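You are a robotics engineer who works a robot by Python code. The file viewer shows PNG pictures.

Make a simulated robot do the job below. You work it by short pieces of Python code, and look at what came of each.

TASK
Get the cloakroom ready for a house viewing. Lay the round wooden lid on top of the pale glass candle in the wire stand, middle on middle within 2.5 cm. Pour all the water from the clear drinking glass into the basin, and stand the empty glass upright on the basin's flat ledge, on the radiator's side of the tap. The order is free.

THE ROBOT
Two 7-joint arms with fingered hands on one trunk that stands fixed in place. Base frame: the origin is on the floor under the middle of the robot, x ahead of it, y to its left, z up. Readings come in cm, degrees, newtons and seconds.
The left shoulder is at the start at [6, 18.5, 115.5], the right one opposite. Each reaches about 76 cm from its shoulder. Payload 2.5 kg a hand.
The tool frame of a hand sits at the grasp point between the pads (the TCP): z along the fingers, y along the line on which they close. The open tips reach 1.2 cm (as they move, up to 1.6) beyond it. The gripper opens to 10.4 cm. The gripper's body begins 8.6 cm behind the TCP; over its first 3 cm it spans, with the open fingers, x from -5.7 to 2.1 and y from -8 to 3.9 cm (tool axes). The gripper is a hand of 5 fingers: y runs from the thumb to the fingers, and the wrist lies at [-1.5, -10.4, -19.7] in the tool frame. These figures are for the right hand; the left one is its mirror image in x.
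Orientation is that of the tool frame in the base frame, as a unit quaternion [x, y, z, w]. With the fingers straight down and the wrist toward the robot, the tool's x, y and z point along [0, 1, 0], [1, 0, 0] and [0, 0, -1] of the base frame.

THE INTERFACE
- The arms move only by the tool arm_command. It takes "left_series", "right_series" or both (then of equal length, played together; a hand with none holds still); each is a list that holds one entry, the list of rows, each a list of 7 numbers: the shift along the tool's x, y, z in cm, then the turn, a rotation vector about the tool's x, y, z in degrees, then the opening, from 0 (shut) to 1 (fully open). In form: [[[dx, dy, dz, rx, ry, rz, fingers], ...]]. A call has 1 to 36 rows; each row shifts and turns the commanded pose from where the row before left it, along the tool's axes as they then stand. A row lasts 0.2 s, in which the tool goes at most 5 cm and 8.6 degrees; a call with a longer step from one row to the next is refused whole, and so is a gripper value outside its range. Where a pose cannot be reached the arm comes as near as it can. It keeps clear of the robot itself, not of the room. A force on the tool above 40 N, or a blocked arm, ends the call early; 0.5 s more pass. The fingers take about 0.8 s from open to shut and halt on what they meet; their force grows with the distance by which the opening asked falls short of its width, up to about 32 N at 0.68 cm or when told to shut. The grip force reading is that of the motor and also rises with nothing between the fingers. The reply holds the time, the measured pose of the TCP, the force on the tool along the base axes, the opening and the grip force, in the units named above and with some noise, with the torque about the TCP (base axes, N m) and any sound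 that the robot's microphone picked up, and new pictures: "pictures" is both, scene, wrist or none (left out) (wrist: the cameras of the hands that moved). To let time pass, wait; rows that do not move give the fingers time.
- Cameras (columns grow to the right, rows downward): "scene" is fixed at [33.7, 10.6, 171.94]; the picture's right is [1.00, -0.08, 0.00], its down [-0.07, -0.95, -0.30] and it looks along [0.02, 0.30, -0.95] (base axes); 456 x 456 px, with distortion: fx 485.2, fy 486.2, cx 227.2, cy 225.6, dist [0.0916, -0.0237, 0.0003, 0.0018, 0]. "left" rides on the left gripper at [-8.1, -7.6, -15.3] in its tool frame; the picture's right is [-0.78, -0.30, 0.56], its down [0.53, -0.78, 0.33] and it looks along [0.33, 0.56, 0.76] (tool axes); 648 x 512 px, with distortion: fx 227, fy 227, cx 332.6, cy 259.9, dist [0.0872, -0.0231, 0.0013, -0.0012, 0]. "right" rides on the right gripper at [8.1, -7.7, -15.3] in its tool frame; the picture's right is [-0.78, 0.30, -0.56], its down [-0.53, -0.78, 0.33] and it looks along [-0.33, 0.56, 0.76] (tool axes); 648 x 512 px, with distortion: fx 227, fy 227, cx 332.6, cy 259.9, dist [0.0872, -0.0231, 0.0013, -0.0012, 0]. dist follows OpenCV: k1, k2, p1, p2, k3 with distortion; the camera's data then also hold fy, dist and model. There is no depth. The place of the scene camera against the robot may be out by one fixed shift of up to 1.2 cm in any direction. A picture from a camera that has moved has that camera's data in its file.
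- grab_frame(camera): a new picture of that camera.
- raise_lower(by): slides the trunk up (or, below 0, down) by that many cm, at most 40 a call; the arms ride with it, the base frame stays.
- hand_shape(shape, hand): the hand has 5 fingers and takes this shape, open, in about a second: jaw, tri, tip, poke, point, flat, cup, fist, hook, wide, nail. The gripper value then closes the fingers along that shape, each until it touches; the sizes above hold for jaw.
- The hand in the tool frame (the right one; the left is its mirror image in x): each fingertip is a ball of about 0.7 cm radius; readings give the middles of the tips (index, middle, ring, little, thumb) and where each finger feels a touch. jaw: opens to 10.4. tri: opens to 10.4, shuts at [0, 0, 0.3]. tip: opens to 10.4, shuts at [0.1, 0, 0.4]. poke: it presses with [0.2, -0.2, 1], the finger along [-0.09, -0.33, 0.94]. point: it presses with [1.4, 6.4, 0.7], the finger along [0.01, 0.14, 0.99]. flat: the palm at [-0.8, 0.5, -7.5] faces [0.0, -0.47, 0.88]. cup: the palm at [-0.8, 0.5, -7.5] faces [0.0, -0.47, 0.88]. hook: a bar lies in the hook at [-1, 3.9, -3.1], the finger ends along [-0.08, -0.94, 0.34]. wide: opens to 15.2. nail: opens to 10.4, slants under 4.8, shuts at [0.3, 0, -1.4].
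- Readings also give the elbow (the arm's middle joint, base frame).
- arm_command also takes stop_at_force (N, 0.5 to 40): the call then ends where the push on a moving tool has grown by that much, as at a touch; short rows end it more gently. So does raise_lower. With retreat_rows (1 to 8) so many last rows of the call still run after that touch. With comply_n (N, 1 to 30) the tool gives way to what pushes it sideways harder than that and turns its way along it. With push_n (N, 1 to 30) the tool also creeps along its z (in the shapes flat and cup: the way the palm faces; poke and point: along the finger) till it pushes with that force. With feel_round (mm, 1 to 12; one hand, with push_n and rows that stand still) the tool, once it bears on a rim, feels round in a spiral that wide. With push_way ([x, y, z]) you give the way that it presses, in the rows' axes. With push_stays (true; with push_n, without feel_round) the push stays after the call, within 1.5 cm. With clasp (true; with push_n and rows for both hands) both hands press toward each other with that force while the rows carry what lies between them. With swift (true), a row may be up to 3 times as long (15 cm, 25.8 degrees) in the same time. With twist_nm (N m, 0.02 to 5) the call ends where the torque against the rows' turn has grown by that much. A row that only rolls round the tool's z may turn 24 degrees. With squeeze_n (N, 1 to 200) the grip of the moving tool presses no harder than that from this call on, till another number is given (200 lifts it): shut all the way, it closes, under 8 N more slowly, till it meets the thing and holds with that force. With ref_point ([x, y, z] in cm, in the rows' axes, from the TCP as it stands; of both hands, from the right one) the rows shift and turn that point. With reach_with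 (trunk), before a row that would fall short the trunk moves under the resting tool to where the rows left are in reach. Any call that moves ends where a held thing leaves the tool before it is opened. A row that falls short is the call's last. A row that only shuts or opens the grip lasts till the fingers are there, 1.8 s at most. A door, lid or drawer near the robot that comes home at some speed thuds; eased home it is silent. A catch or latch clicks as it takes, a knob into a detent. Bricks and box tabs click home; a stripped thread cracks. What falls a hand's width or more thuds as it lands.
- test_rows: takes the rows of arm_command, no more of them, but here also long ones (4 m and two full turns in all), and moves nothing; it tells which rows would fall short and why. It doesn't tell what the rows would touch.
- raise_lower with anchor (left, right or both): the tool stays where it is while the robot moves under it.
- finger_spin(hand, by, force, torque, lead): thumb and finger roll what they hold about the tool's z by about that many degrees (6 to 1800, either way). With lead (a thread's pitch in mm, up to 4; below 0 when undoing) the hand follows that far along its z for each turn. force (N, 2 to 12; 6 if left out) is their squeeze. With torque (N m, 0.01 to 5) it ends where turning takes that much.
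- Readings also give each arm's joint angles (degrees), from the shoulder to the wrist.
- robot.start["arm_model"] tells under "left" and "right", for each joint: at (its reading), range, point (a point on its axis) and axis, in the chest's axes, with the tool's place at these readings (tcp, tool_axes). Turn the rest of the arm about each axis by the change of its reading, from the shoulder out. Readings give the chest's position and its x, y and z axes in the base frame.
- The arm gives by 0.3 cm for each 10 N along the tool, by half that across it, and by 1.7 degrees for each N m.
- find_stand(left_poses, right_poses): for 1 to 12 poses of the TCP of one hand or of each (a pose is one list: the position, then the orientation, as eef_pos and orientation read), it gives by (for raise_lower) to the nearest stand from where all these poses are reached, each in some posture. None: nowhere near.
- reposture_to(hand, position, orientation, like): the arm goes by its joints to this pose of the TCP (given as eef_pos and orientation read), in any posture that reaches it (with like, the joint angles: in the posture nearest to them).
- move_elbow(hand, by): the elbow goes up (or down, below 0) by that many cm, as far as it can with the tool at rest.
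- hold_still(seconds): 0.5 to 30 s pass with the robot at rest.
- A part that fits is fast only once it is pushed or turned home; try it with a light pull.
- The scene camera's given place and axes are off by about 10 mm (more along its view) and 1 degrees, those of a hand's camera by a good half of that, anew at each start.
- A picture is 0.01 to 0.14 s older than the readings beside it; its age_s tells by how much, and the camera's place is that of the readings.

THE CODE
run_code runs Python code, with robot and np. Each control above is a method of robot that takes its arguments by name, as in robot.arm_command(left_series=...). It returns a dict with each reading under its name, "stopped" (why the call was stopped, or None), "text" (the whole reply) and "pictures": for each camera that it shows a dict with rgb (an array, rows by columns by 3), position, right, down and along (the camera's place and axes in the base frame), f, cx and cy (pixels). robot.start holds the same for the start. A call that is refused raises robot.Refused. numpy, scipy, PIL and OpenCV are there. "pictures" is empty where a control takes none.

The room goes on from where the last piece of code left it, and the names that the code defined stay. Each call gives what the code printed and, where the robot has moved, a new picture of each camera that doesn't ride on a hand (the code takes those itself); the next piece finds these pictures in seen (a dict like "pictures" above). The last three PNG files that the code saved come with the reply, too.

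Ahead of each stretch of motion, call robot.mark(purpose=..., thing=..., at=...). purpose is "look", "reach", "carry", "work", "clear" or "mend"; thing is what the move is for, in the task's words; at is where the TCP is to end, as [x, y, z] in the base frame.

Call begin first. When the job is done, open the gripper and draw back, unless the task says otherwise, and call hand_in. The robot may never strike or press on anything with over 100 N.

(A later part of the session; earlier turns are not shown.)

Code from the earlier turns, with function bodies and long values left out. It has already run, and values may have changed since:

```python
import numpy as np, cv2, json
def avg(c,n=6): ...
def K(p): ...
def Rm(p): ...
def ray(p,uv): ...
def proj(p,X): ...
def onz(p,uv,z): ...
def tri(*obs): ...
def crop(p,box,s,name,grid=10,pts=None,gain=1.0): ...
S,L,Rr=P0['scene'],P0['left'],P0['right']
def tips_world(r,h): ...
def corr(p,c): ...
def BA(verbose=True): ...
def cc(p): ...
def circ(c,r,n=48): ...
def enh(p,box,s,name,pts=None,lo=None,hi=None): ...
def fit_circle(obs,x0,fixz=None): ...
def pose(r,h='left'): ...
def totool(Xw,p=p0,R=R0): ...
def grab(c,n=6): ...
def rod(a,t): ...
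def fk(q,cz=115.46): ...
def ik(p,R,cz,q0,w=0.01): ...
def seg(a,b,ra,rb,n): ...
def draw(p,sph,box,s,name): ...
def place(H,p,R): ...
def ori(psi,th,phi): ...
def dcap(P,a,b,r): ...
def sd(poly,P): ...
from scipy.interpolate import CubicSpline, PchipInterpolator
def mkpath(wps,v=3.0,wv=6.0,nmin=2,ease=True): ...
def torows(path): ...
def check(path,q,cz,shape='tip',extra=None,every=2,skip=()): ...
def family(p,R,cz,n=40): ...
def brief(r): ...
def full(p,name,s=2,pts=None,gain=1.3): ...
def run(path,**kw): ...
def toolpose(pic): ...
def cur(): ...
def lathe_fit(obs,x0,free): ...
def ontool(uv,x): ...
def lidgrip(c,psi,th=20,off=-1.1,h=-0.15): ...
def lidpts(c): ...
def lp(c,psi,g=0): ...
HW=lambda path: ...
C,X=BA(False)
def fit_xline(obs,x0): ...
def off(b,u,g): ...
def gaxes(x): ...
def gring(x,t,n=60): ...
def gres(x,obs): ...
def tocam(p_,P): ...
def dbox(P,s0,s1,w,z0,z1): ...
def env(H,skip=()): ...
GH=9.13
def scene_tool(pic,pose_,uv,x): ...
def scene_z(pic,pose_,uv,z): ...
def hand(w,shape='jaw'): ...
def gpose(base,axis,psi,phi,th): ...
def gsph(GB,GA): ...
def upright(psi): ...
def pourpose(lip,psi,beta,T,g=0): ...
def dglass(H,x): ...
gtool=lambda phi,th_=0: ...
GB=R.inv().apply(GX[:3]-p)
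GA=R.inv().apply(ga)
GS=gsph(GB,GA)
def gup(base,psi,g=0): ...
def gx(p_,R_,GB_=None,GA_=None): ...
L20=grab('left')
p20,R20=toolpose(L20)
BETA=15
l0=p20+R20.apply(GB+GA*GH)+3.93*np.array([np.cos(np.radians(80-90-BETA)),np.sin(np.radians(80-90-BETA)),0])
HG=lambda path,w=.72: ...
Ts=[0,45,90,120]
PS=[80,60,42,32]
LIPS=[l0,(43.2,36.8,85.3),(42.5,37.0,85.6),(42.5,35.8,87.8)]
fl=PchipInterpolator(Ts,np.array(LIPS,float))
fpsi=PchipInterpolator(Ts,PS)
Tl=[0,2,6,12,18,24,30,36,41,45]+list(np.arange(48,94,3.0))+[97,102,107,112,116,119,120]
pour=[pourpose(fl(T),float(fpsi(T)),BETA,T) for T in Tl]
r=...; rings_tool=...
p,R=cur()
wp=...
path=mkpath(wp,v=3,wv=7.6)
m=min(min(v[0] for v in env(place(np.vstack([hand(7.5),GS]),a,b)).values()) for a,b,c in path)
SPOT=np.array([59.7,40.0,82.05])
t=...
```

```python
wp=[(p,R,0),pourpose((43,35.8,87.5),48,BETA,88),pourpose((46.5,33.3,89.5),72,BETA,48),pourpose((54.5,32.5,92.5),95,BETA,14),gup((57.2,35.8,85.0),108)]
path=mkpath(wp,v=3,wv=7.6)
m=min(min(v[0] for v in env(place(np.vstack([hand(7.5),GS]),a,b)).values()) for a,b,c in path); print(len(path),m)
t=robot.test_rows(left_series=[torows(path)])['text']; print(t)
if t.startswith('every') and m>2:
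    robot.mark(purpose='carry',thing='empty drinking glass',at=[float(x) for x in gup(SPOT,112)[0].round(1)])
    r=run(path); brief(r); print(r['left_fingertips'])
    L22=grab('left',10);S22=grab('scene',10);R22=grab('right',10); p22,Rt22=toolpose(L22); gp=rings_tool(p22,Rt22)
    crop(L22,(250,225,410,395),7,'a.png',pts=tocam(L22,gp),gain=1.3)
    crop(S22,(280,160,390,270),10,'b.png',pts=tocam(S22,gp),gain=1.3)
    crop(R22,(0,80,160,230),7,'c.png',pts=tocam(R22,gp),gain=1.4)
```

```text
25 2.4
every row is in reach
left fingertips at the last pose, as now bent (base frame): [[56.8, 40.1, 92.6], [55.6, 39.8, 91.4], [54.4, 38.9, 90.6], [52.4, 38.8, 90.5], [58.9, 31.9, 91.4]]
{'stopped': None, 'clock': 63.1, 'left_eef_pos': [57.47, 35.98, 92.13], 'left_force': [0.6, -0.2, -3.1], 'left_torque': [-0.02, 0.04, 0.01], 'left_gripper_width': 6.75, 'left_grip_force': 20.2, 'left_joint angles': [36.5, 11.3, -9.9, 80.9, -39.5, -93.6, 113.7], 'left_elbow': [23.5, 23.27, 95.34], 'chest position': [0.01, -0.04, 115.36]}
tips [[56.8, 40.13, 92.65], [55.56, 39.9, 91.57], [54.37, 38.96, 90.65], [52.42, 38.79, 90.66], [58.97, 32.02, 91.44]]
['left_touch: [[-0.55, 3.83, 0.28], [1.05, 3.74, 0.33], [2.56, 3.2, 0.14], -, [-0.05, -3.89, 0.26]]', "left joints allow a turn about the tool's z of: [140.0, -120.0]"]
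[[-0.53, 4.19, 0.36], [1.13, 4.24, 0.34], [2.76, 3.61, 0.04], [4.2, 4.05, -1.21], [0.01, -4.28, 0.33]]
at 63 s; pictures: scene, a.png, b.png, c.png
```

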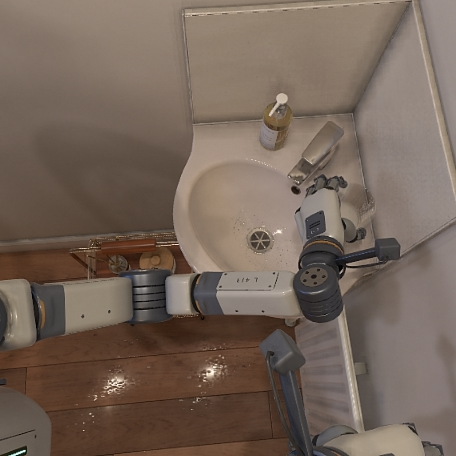

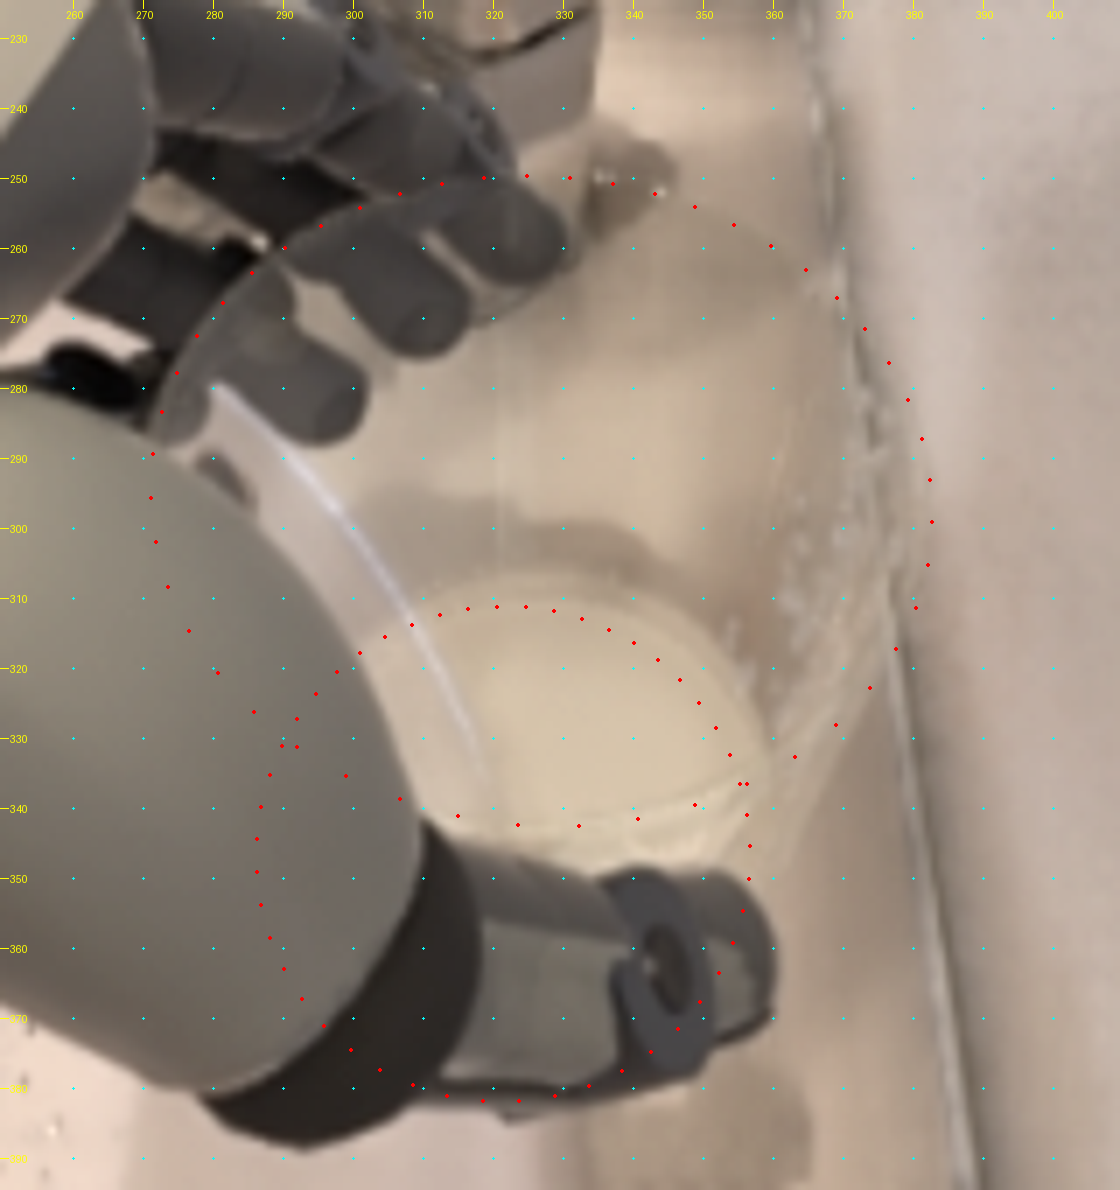

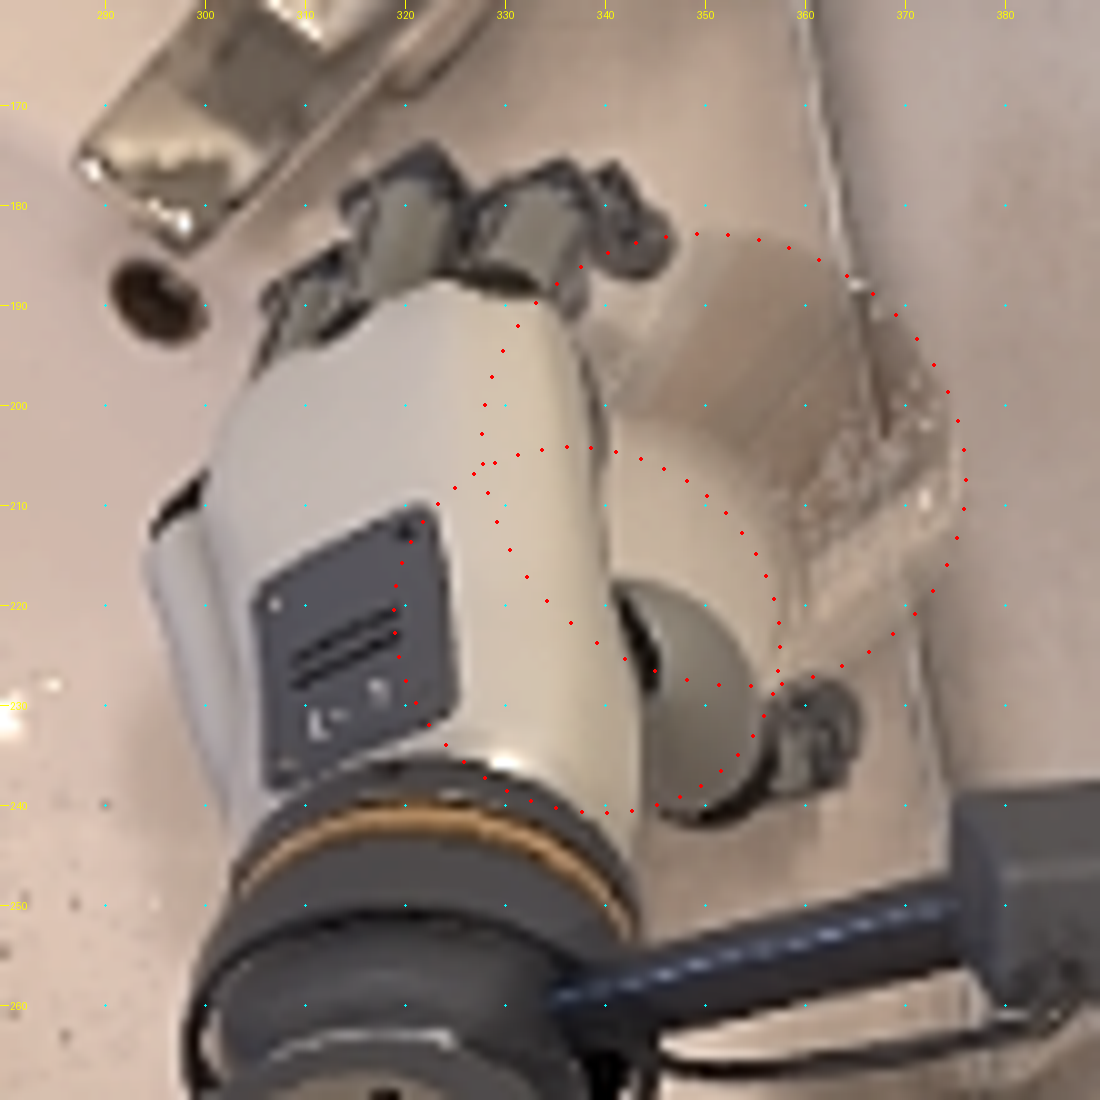

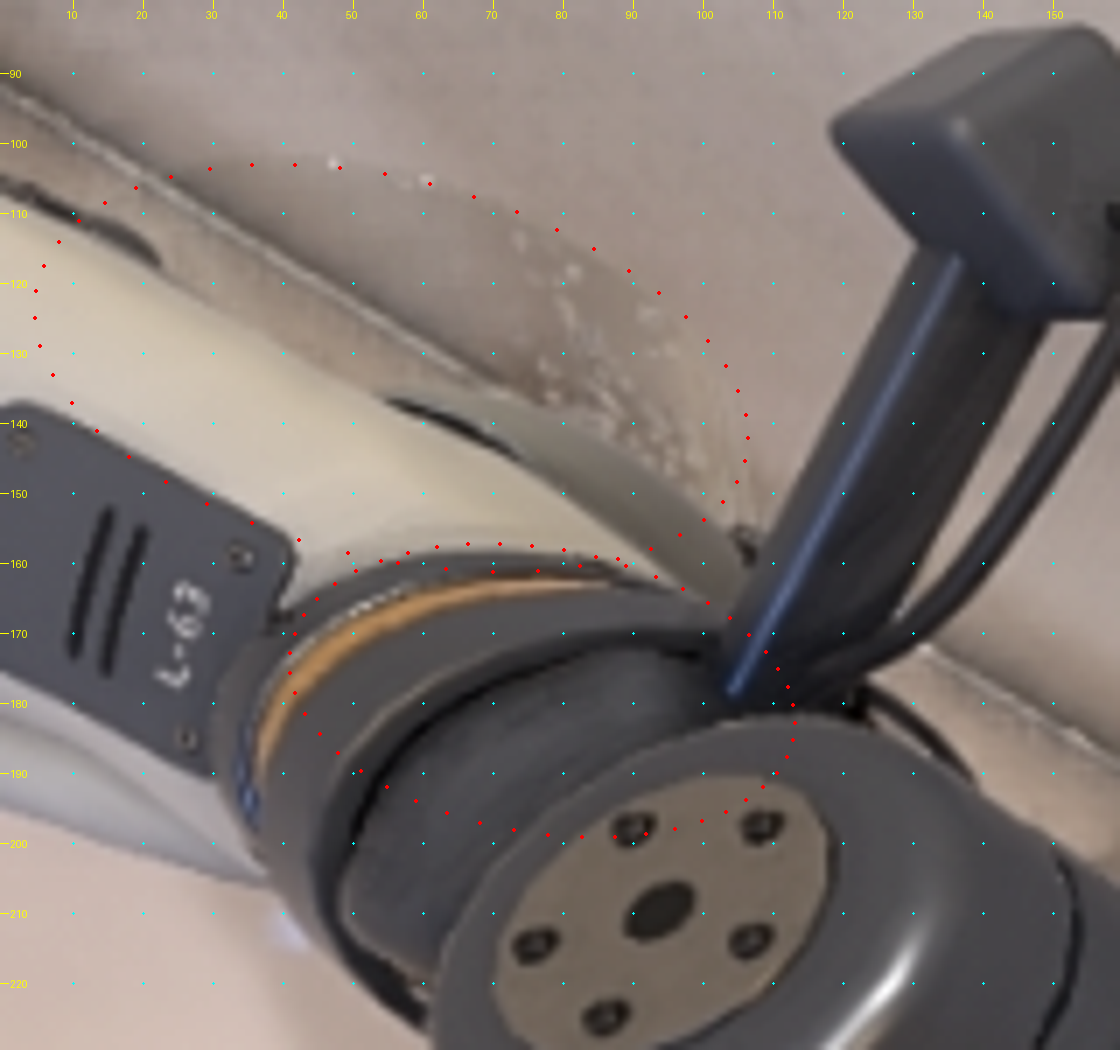

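```python
def edges(p_,box,s,name,sig=1.0,gain=25):
    g=p_['rgb'].astype(np.float32).mean(2); g=cv2.GaussianBlur(g,(0,0),sig*.6); hp=g-cv2.GaussianBlur(g,(0,0),3)
    q_=dict(p_); q_['rgb']=np.repeat(np.clip(128+gain*hp,0,255)[...,None],3,2); crop(q_,box,s,name)
edges(L22,(260,235,400,375),8,'a.png'); edges(L20,(260,235,400,375),8,'b.png'); edges(S22,(325,172,385,242),14,'c.png',gain=18)
```

```text
at 63 s; pictures: a.png, b.png, c.png
```

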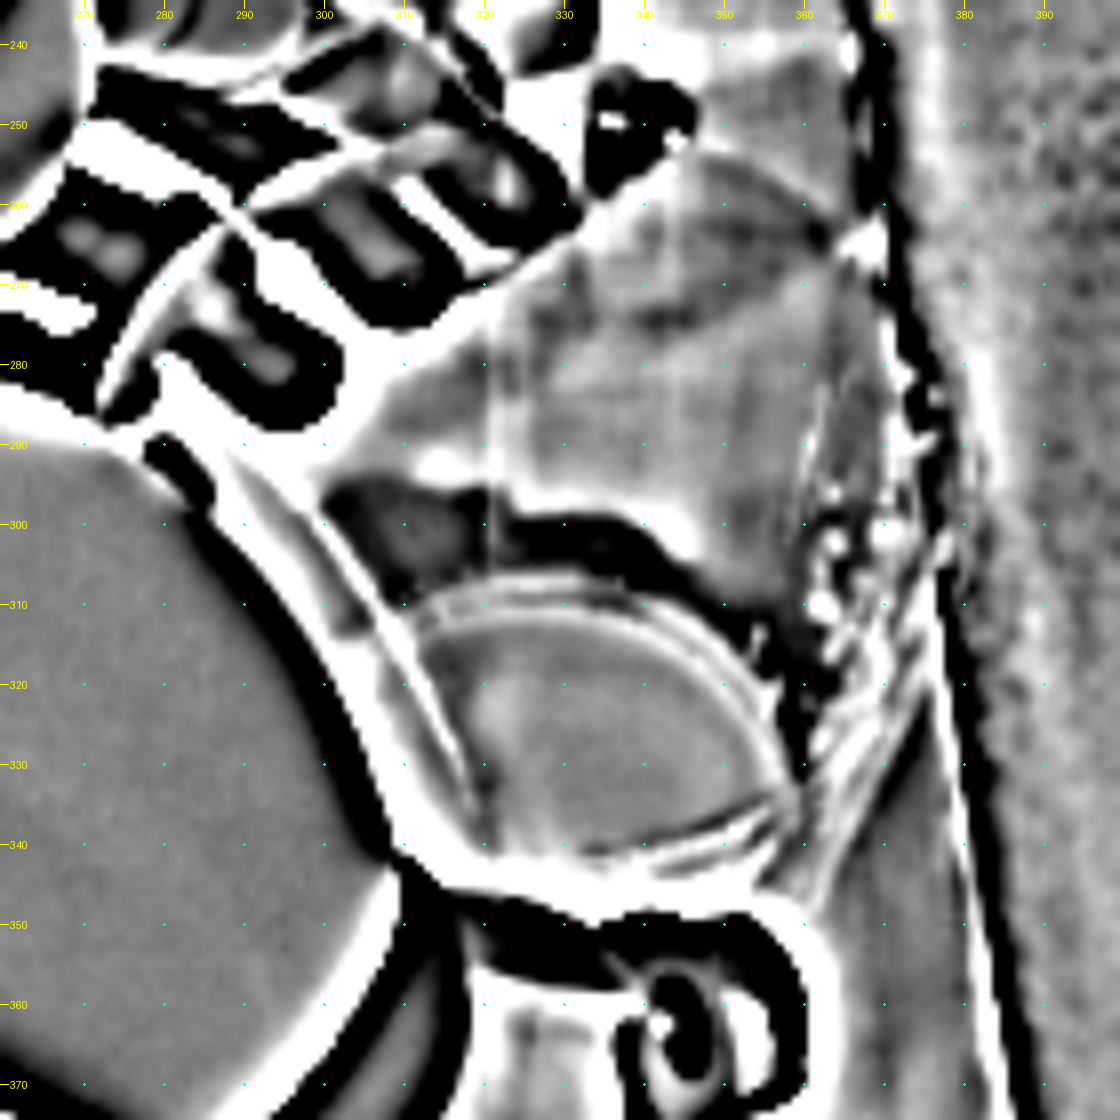

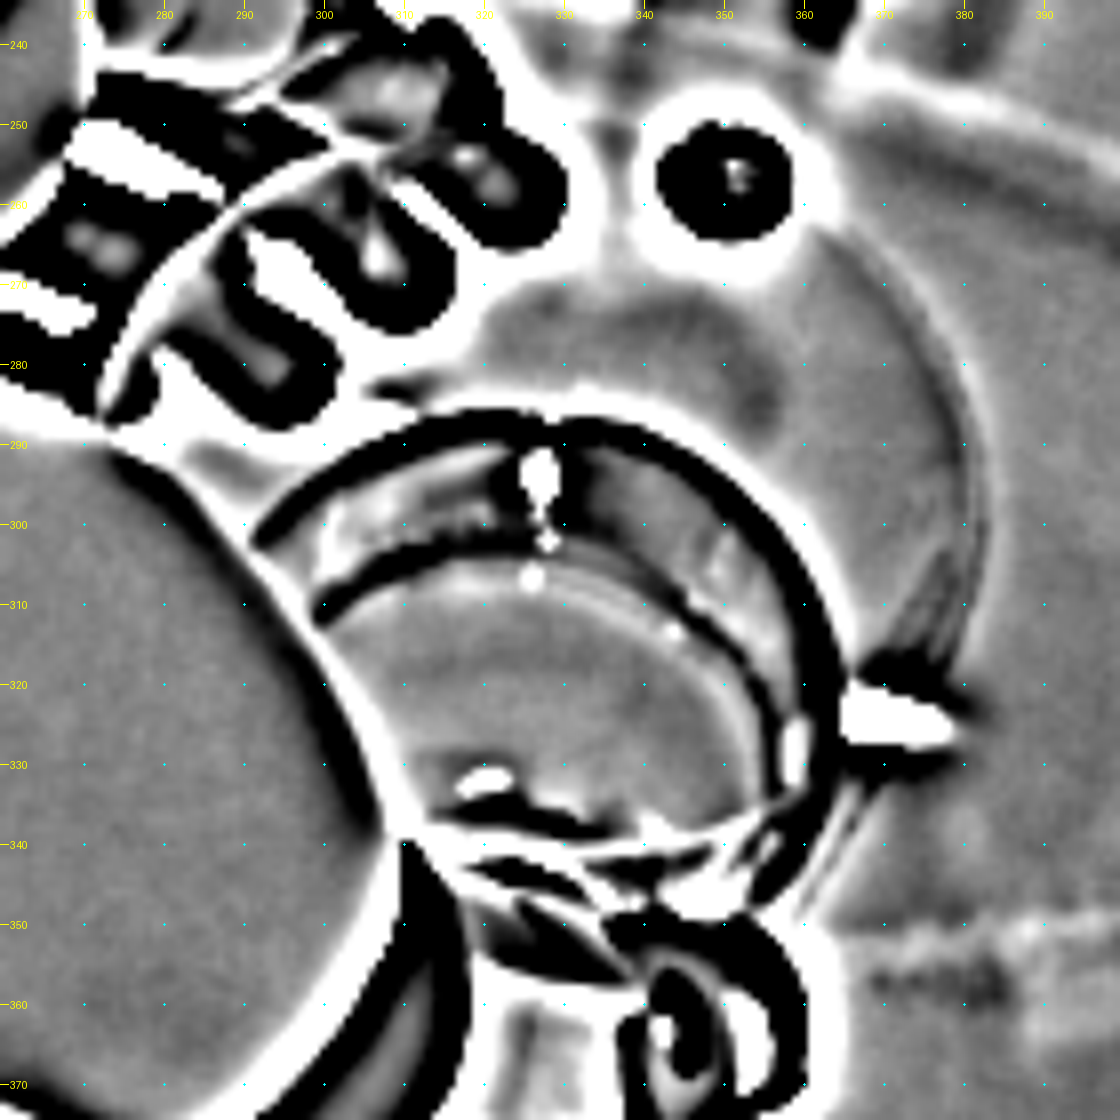

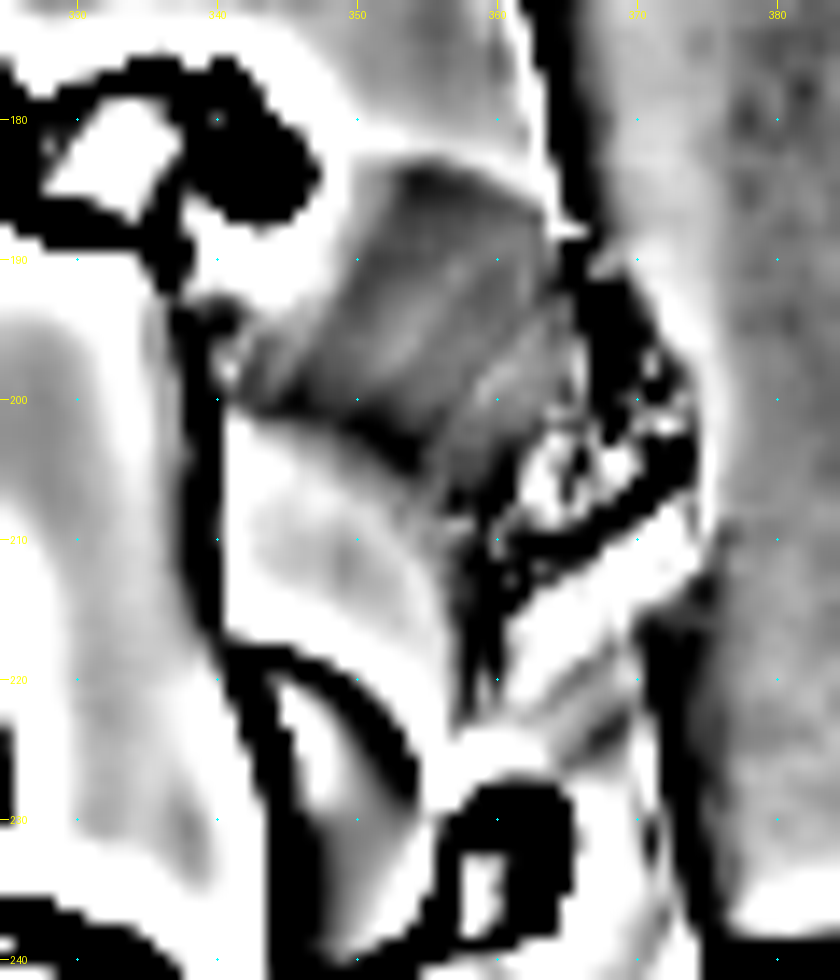

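```python
sh=np.array([-.1,-.24,.22]); sh-=GA*(sh@GA); top=GB+GA*GH; GB=GB+sh; GA=(top-GB)/np.linalg.norm(top-GB); GS=gsph(GB,GA)
lev=[X['leverR'],tri((cc(S),(344,130)),(cc(L),(313,222.5)))[0]]; sp=[X['spoutR'],onz(cc(S),(321,163),89.3)]
print(np.round(lev,1),np.round(sp,1))
H22=place(hand(7.3),p22,Rt22); draw(S22,H22[:49],(280,160,390,270),9,'a.png')
for spot in [(59.7,40.0),(59.7,39.6)]:
  for psi in [108,112,116]:
    a,b,_=gup((*spot,82.05),psi); o=[]
    for w in [7.3,8.3,8.8]:
        H=place(hand(w),a,b); P=H[:,:3]
        dl=min(np.min([dcap(P,lev[0]-[0,0,dz],lev[1]-[0,0,dz],0) for dz in (0,.6,1.2)],0)-H[:,3]); ds=min(np.min([dcap(P,sp[0]-[0,0,dz],sp[1]-[0,0,dz],0) for dz in (0,1,2)],0)-H[:,3])
        e=env(H); o.append((w,round(float(dl),1),round(float(ds),1),e['tap'],e['wall']))
    print(spot,psi,o)
```

```text
[[52.1 44.1 92.8]
 [58.1 49.7 93.3]] [[50.1 42.  89.4]
 [54.5 45.7 89.3]]
(59.7, 40.0) 108 [(7.3, 0.9, 1.1, (0.6, 23), (2.0, 48)), (8.3, 0.7, 0.8, (0.4, 23), (1.9, 48)), (8.8, 0.6, 0.6, (0.3, 13), (1.8, 48))]
(59.7, 40.0) 112 [(7.3, 1.0, 1.2, (0.7, 13), (1.6, 72)), (8.3, 0.8, 0.8, (0.5, 13), (1.6, 48)), (8.8, 0.7, 0.7, (0.4, 13), (1.5, 48))]
(59.7, 40.0) 116 [(7.3, 1.1, 1.3, (0.8, 13), (0.8, 72)), (8.3, 0.9, 0.9, (0.6, 13), (0.8, 72)), (8.8, 0.7, 0.8, (0.4, 13), (0.8, 72))]
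(59.7, 39.6) 108 [(7.3, 1.2, 1.3, (0.8, 23), (2.0, 48)), (8.3, 1.0, 1.1, (0.7, 23), (1.9, 48)), (8.8, 0.9, 0.9, (0.6, 13), (1.8, 48))]
(59.7, 39.6) 112 [(7.3, 1.3, 1.5, (1.0, 13), (1.6, 72)), (8.3, 1.1, 1.2, (0.8, 13), (1.6, 48)), (8.8, 0.9, 1.0, (0.7, 13), (1.5, 48))]
(59.7, 39.6) 116 [(7.3, 1.4, 1.6, (1.1, 13), (0.8, 72)), (8.3, 1.1, 1.3, (0.8, 13), (0.8, 72)), (8.8, 1.0, 1.1, (0.7, 13), (0.8, 72))]
at 63 s; pictures: a.png
```

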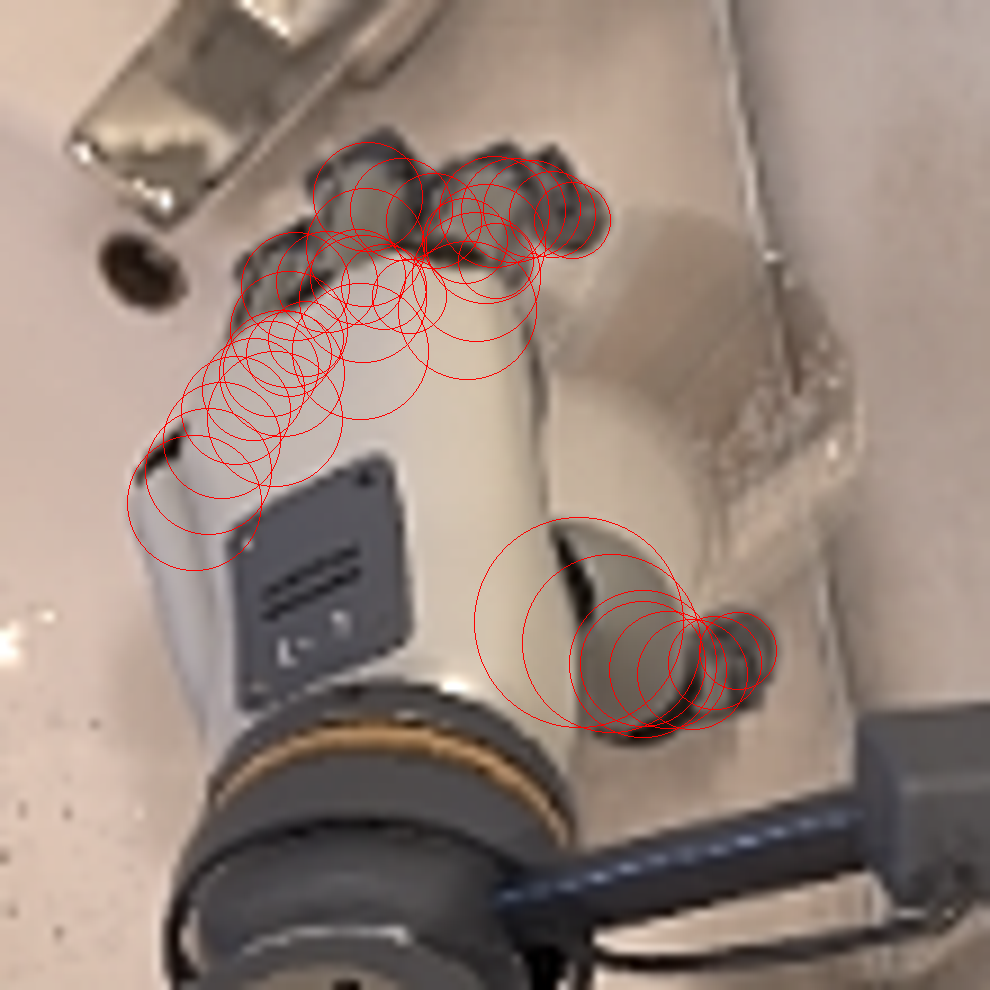

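```python
SPOT=np.array([59.75,39.7,82.05])
p,R=cur()
path=mkpath([(p,R,0),gup(SPOT+[-.6,-1.1,1.6],111),gup(SPOT+[0,0,.55],112)],v=1.0,wv=3)
path+=mkpath([path[-1],gup(SPOT-[0,0,.45],112)],v=.15,ease=False)[1:]
print([ (env(place(np.vstack([hand(7.3),GS]),a,b))['tap'][0],env(place(np.vstack([hand(7.3),GS]),a,b))['wall'][0]) for a,b,c in path])
robot.mark(purpose='carry',thing='empty drinking glass',at=[float(x) for x in gup(SPOT,112)[0].round(1)])
r=run(path,stop_at_force=3); brief(r)
L23=grab('left');S23=grab('scene'); p23,Rt23=toolpose(L23); print(gx(p23,Rt23).round(2)); gp=rings_tool(p23,Rt23)
crop(L23,(250,170,430,395),5,'a.png',pts=tocam(L23,gp),gain=1.3)
crop(S23,(280,130,400,250),9,'b.png',pts=tocam(S23,gp),gain=1.3)
```

```text
[(2.9, 3.0), (2.8, 2.8), (2.3, 2.3), (2.0, 1.8), (1.6, 1.3), (1.3, 1.0), (1.0, 0.6), (0.9, 0.5), (0.9, 0.5), (0.9, 0.5), (0.9, 0.5), (0.9, 0.5), (0.9, 0.5), (0.9, 0.5), (0.9, 0.5)]
{'stopped': "stopped in row 14 (left hand): the force on the tool changed by as much as was asked; the commanded pose now lies on the row's line, as far along as the tool got", 'clock': 67.2, 'left_eef_pos': [59.98, 39.81, 89.11], 'left_force': [-0.2, -0.2, -1.6], 'left_torque': [-0.01, 0.01, -0.01], 'left_gripper_width': 6.75, 'left_grip_force': 19.8, 'left_joint angles': [43.3, 11.8, -8.6, 61.6, -40.8, -85.5, 120.4], 'left_elbow': [25.95, 23.65, 97.5], 'chest position': [0.0, -0.04, 115.36]}
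tips [[59.04, 43.9, 89.69], [57.79, 43.6, 88.64], [56.66, 42.58, 87.73], [54.72, 42.29, 87.79], [61.77, 36.0, 88.49]]
['left_touch: [[-0.55, 3.8, 0.33], [1.14, 3.72, 0.27], [2.48, 3.05, 0.06], -, [-0.02, -3.77, 0.24]]', "left joints allow a turn about the tool's z of: [130.0, -70.0]", "stopped in row 14 (left hand): the force on the tool changed by as much as was asked; the commanded pose now lies on the row's line, as far along as the tool got"]
[ 5.972e+01  3.969e+01  8.210e+01 -0.000e+00  1.000e-02  9.130e+00
  3.930e+00  3.490e+00]
at 67 s; pictures: scene, a.png, b.png
```

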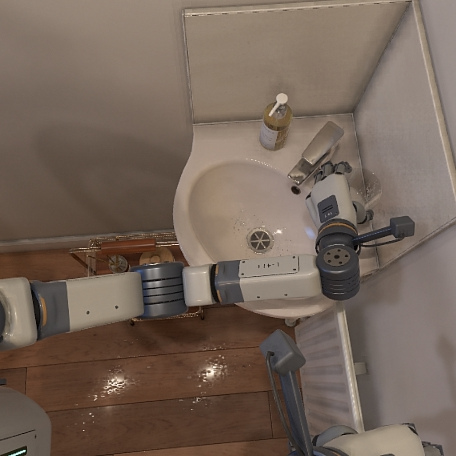

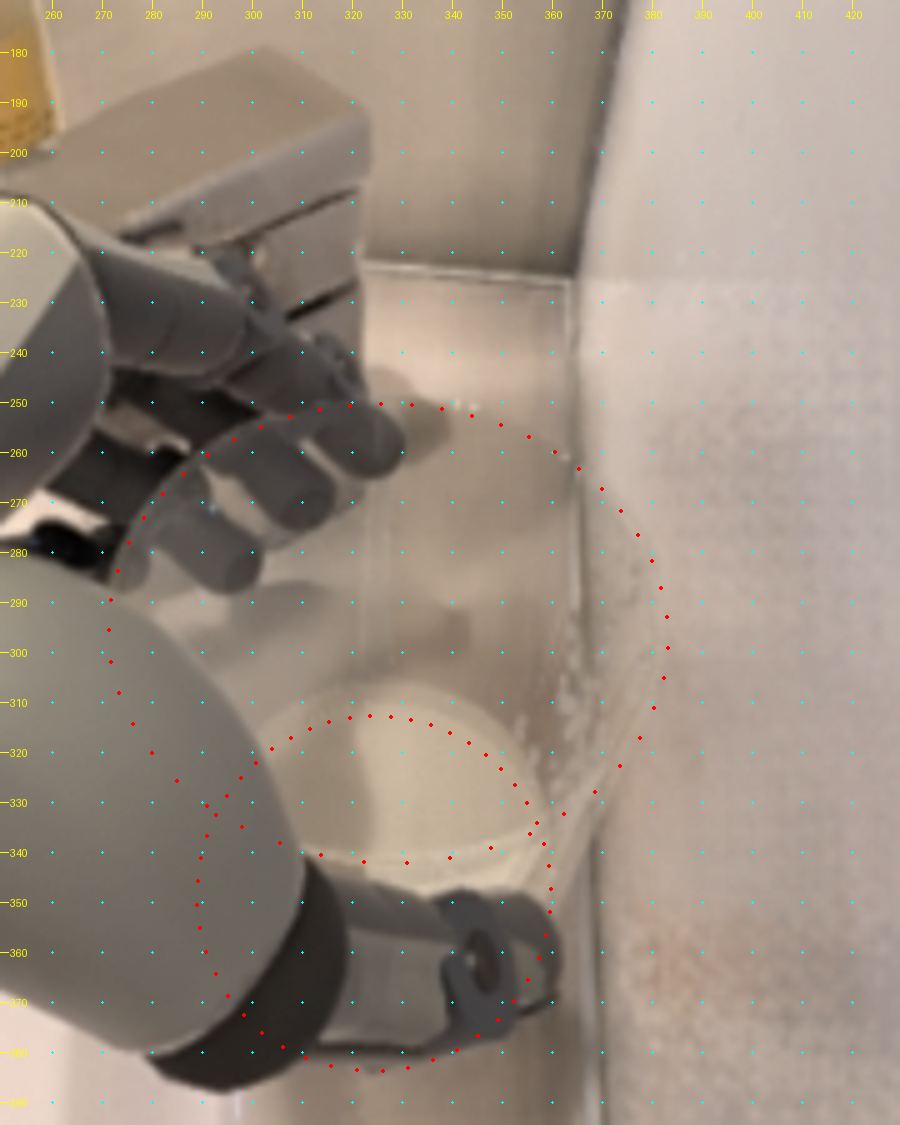

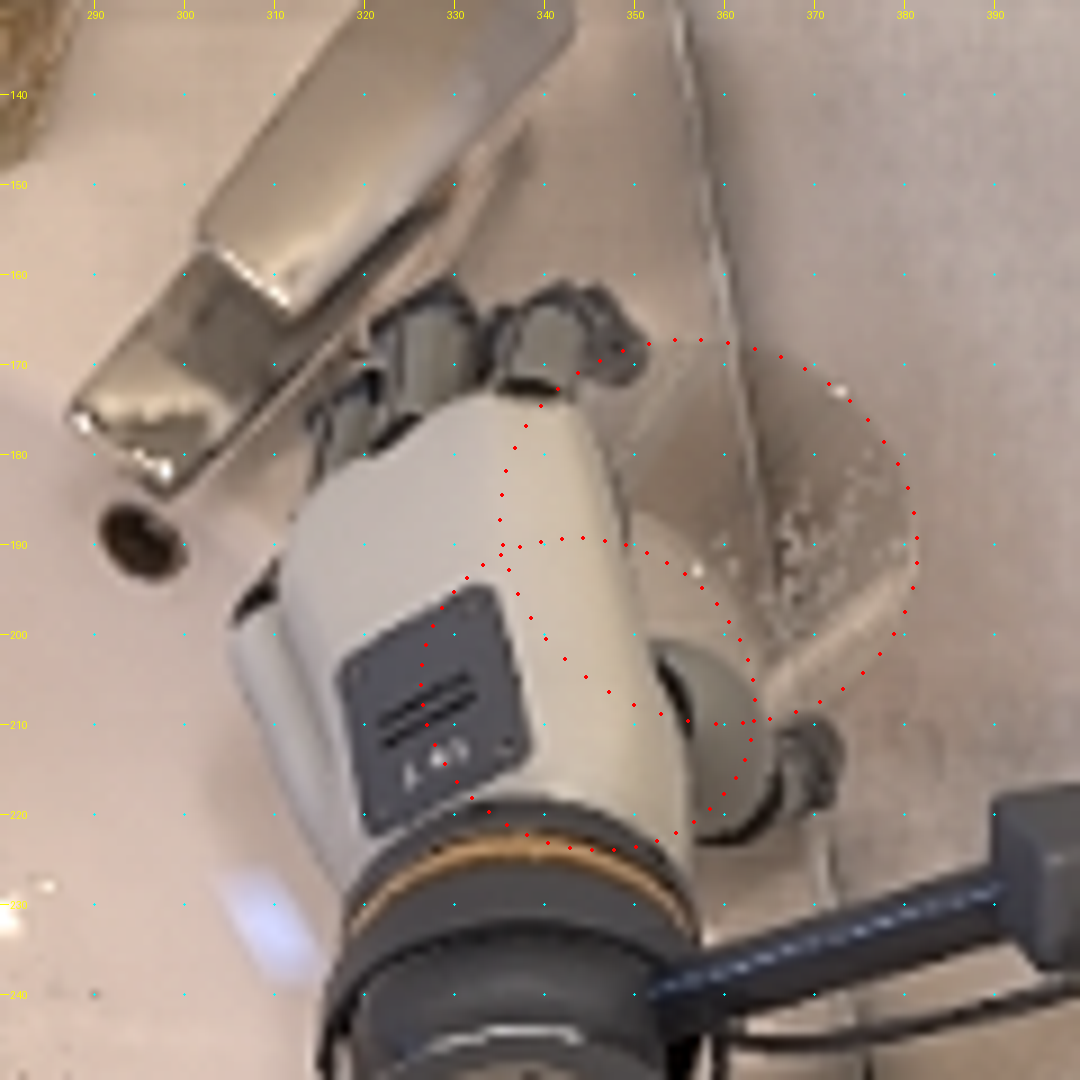

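```python
p,R=toolpose(L23); GF=gx(p,R)
wp=[(p,R,.84),(p+[0,0,2.5],R,.84),(p+[-.15,-.1,5.0],R,.84),(p+[-1.8,-1.8,8],R,.88),(np.array([50,34,101.]),upright(100),1.)]
path=mkpath(wp,v=2.0)
for a,b,g in path:
    H=place(hand(g*10.4),a,b); e=env(H); print((a-p).round(1),round(g,2),dglass(H,GF).min().round(2),e['tap'],e['wall'],end=' | ')
t=robot.test_rows(left_series=[torows(path)])['text']; print(t)
robot.mark(purpose='clear',thing='empty drinking glass',at=[50,34,101])
r=robot.arm_command(left_series=[[[0,0,0,0,0,0,.84]]]); brief(r); print(r['left_fingertips'])
L24=grab('left'); crop(L24,(250,170,430,395),5,'a.png',pts=tocam(L24,gp),gain=1.3)
```

```text
[0. 0. 0.] 0.84 -0.17 (0.6, 13) (1.5, 48) | [0.  0.  0.4] 0.84 0.0 (0.6, 13) (1.5, 48) | [0.  0.  1.6] 0.84 0.22 (0.7, 23) (1.5, 48) | [-0.  -0.   3.5] 0.84 0.43 (0.9, 39) (1.5, 48) | [-0.2 -0.2  5.4] 0.84 1.93 (1.0, 39) (1.7, 48) | [-1. -1.  7.] 0.87 3.5 (2.1, 39) (2.4, 48) | [-2.1 -2.   8.3] 0.89 4.87 (3.1, 29) (3.5, 48) | [-3.3 -2.9  9.3] 0.91 6.22 (4.0, 29) (4.7, 48) | [-4.7 -3.7 10.2] 0.93 7.66 (5.1, 29) (6.3, 48) | [-6.4 -4.5 11. ] 0.96 8.96 (6.4, 29) (8.1, 48) | [-8.2 -5.3 11.6] 0.98 10.2 (7.7, 19) (10.2, 48) | [-9.5 -5.7 11.8] 1.0 11.0 (8.4, 19) (11.7, 48) | [-9.9 -5.9 11.8] 1.0 11.26 (8.6, 19) (12.2, 48) | every row is in reach
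left fingertips at the last pose, as now bent (base frame): [[49.9, 38.1, 101.7], [48.6, 38.0, 100.6], [47.2, 37.3, 99.7], [45.3, 37.4, 99.7], [50.9, 29.7, 100.3]]
{'stopped': None, 'clock': 68.4, 'left_eef_pos': [59.99, 39.81, 89.11], 'left_force': [0.3, -0.4, 0.2], 'left_torque': [0.02, 0.0, -0.02], 'left_gripper_width': 8.79, 'left_grip_force': 0.0, 'left_joint angles': [43.3, 11.8, -8.6, 61.5, -40.9, -85.4, 120.6], 'left_elbow': [25.95, 23.65, 97.5], 'chest position': [-0.01, -0.05, 115.36]}
tips [[58.78, 44.72, 89.8], [57.56, 44.35, 88.72], [56.07, 43.95, 87.89], [54.03, 43.12, 88.16], [62.11, 35.11, 88.28]]
['left_mean force: [-0.04, 0.03, -0.54]', "left joints allow a turn about the tool's z of: [130.0, -70.0]"]
[[-0.56, 5.06, 0.39], [1.11, 5.03, 0.38], [2.82, 5.1, 0.02], [4.31, 5.11, -1.62], [-0.06, -5.21, 0.3]]
at 68 s; pictures: scene, a.png
```

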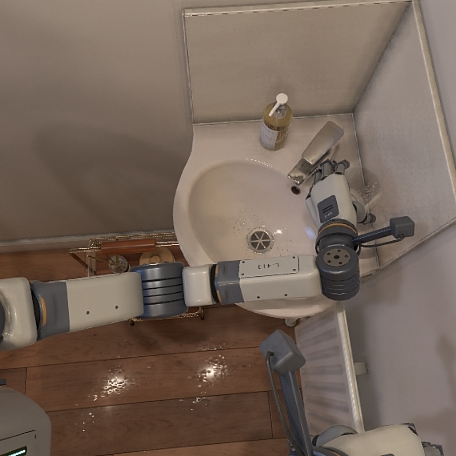

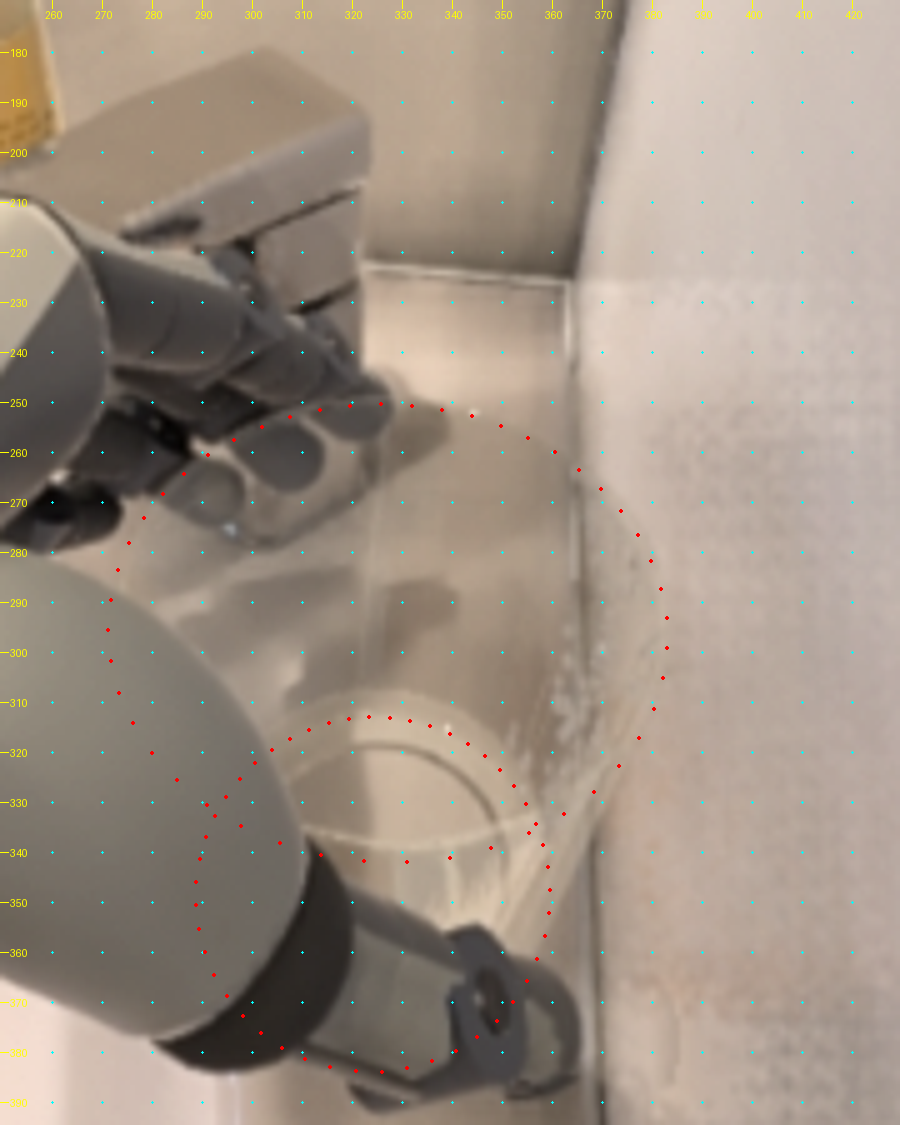

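```python
r=run(path); brief(r)
L25=grab('left',10);S25=grab('scene',10);R25=grab('right',10)
GF2=GF.copy(); GF2[2]=82.05; GF2[3:5]=0; gp=np.vstack([gring(GF2,1),gring(GF2,0)])
full(L25,'a.png',pts=tocam(L25,gp)); crop(R25,(0,60,200,310),5,'b.png',gain=1.4,grid=0); crop(S25,(60,90,400,340),4,'c.png',gain=1.3,grid=0)
```

```text
{'stopped': None, 'clock': 71.3, 'left_eef_pos': [49.89, 33.98, 100.99], 'left_force': [0.2, 0.0, 0.8], 'left_torque': [-0.02, -0.02, 0.02], 'left_gripper_width': 10.27, 'left_grip_force': 0.1, 'left_joint angles': [31.3, 12.5, -6.5, 114.1, -39.4, -108.8, 88.9], 'left_elbow': [21.29, 23.95, 93.92], 'chest position': [-0.01, -0.05, 115.37]}
tips [[49.54, 39.64, 101.88], [48.29, 39.83, 100.7], [46.71, 39.68, 99.88], [44.46, 38.93, 100.34], [51.02, 28.28, 100.04]]
["left joints allow a turn about the tool's z of: [120.0, -170.0]"]
at 71 s; pictures: scene, a.png, b.png, c.png
```

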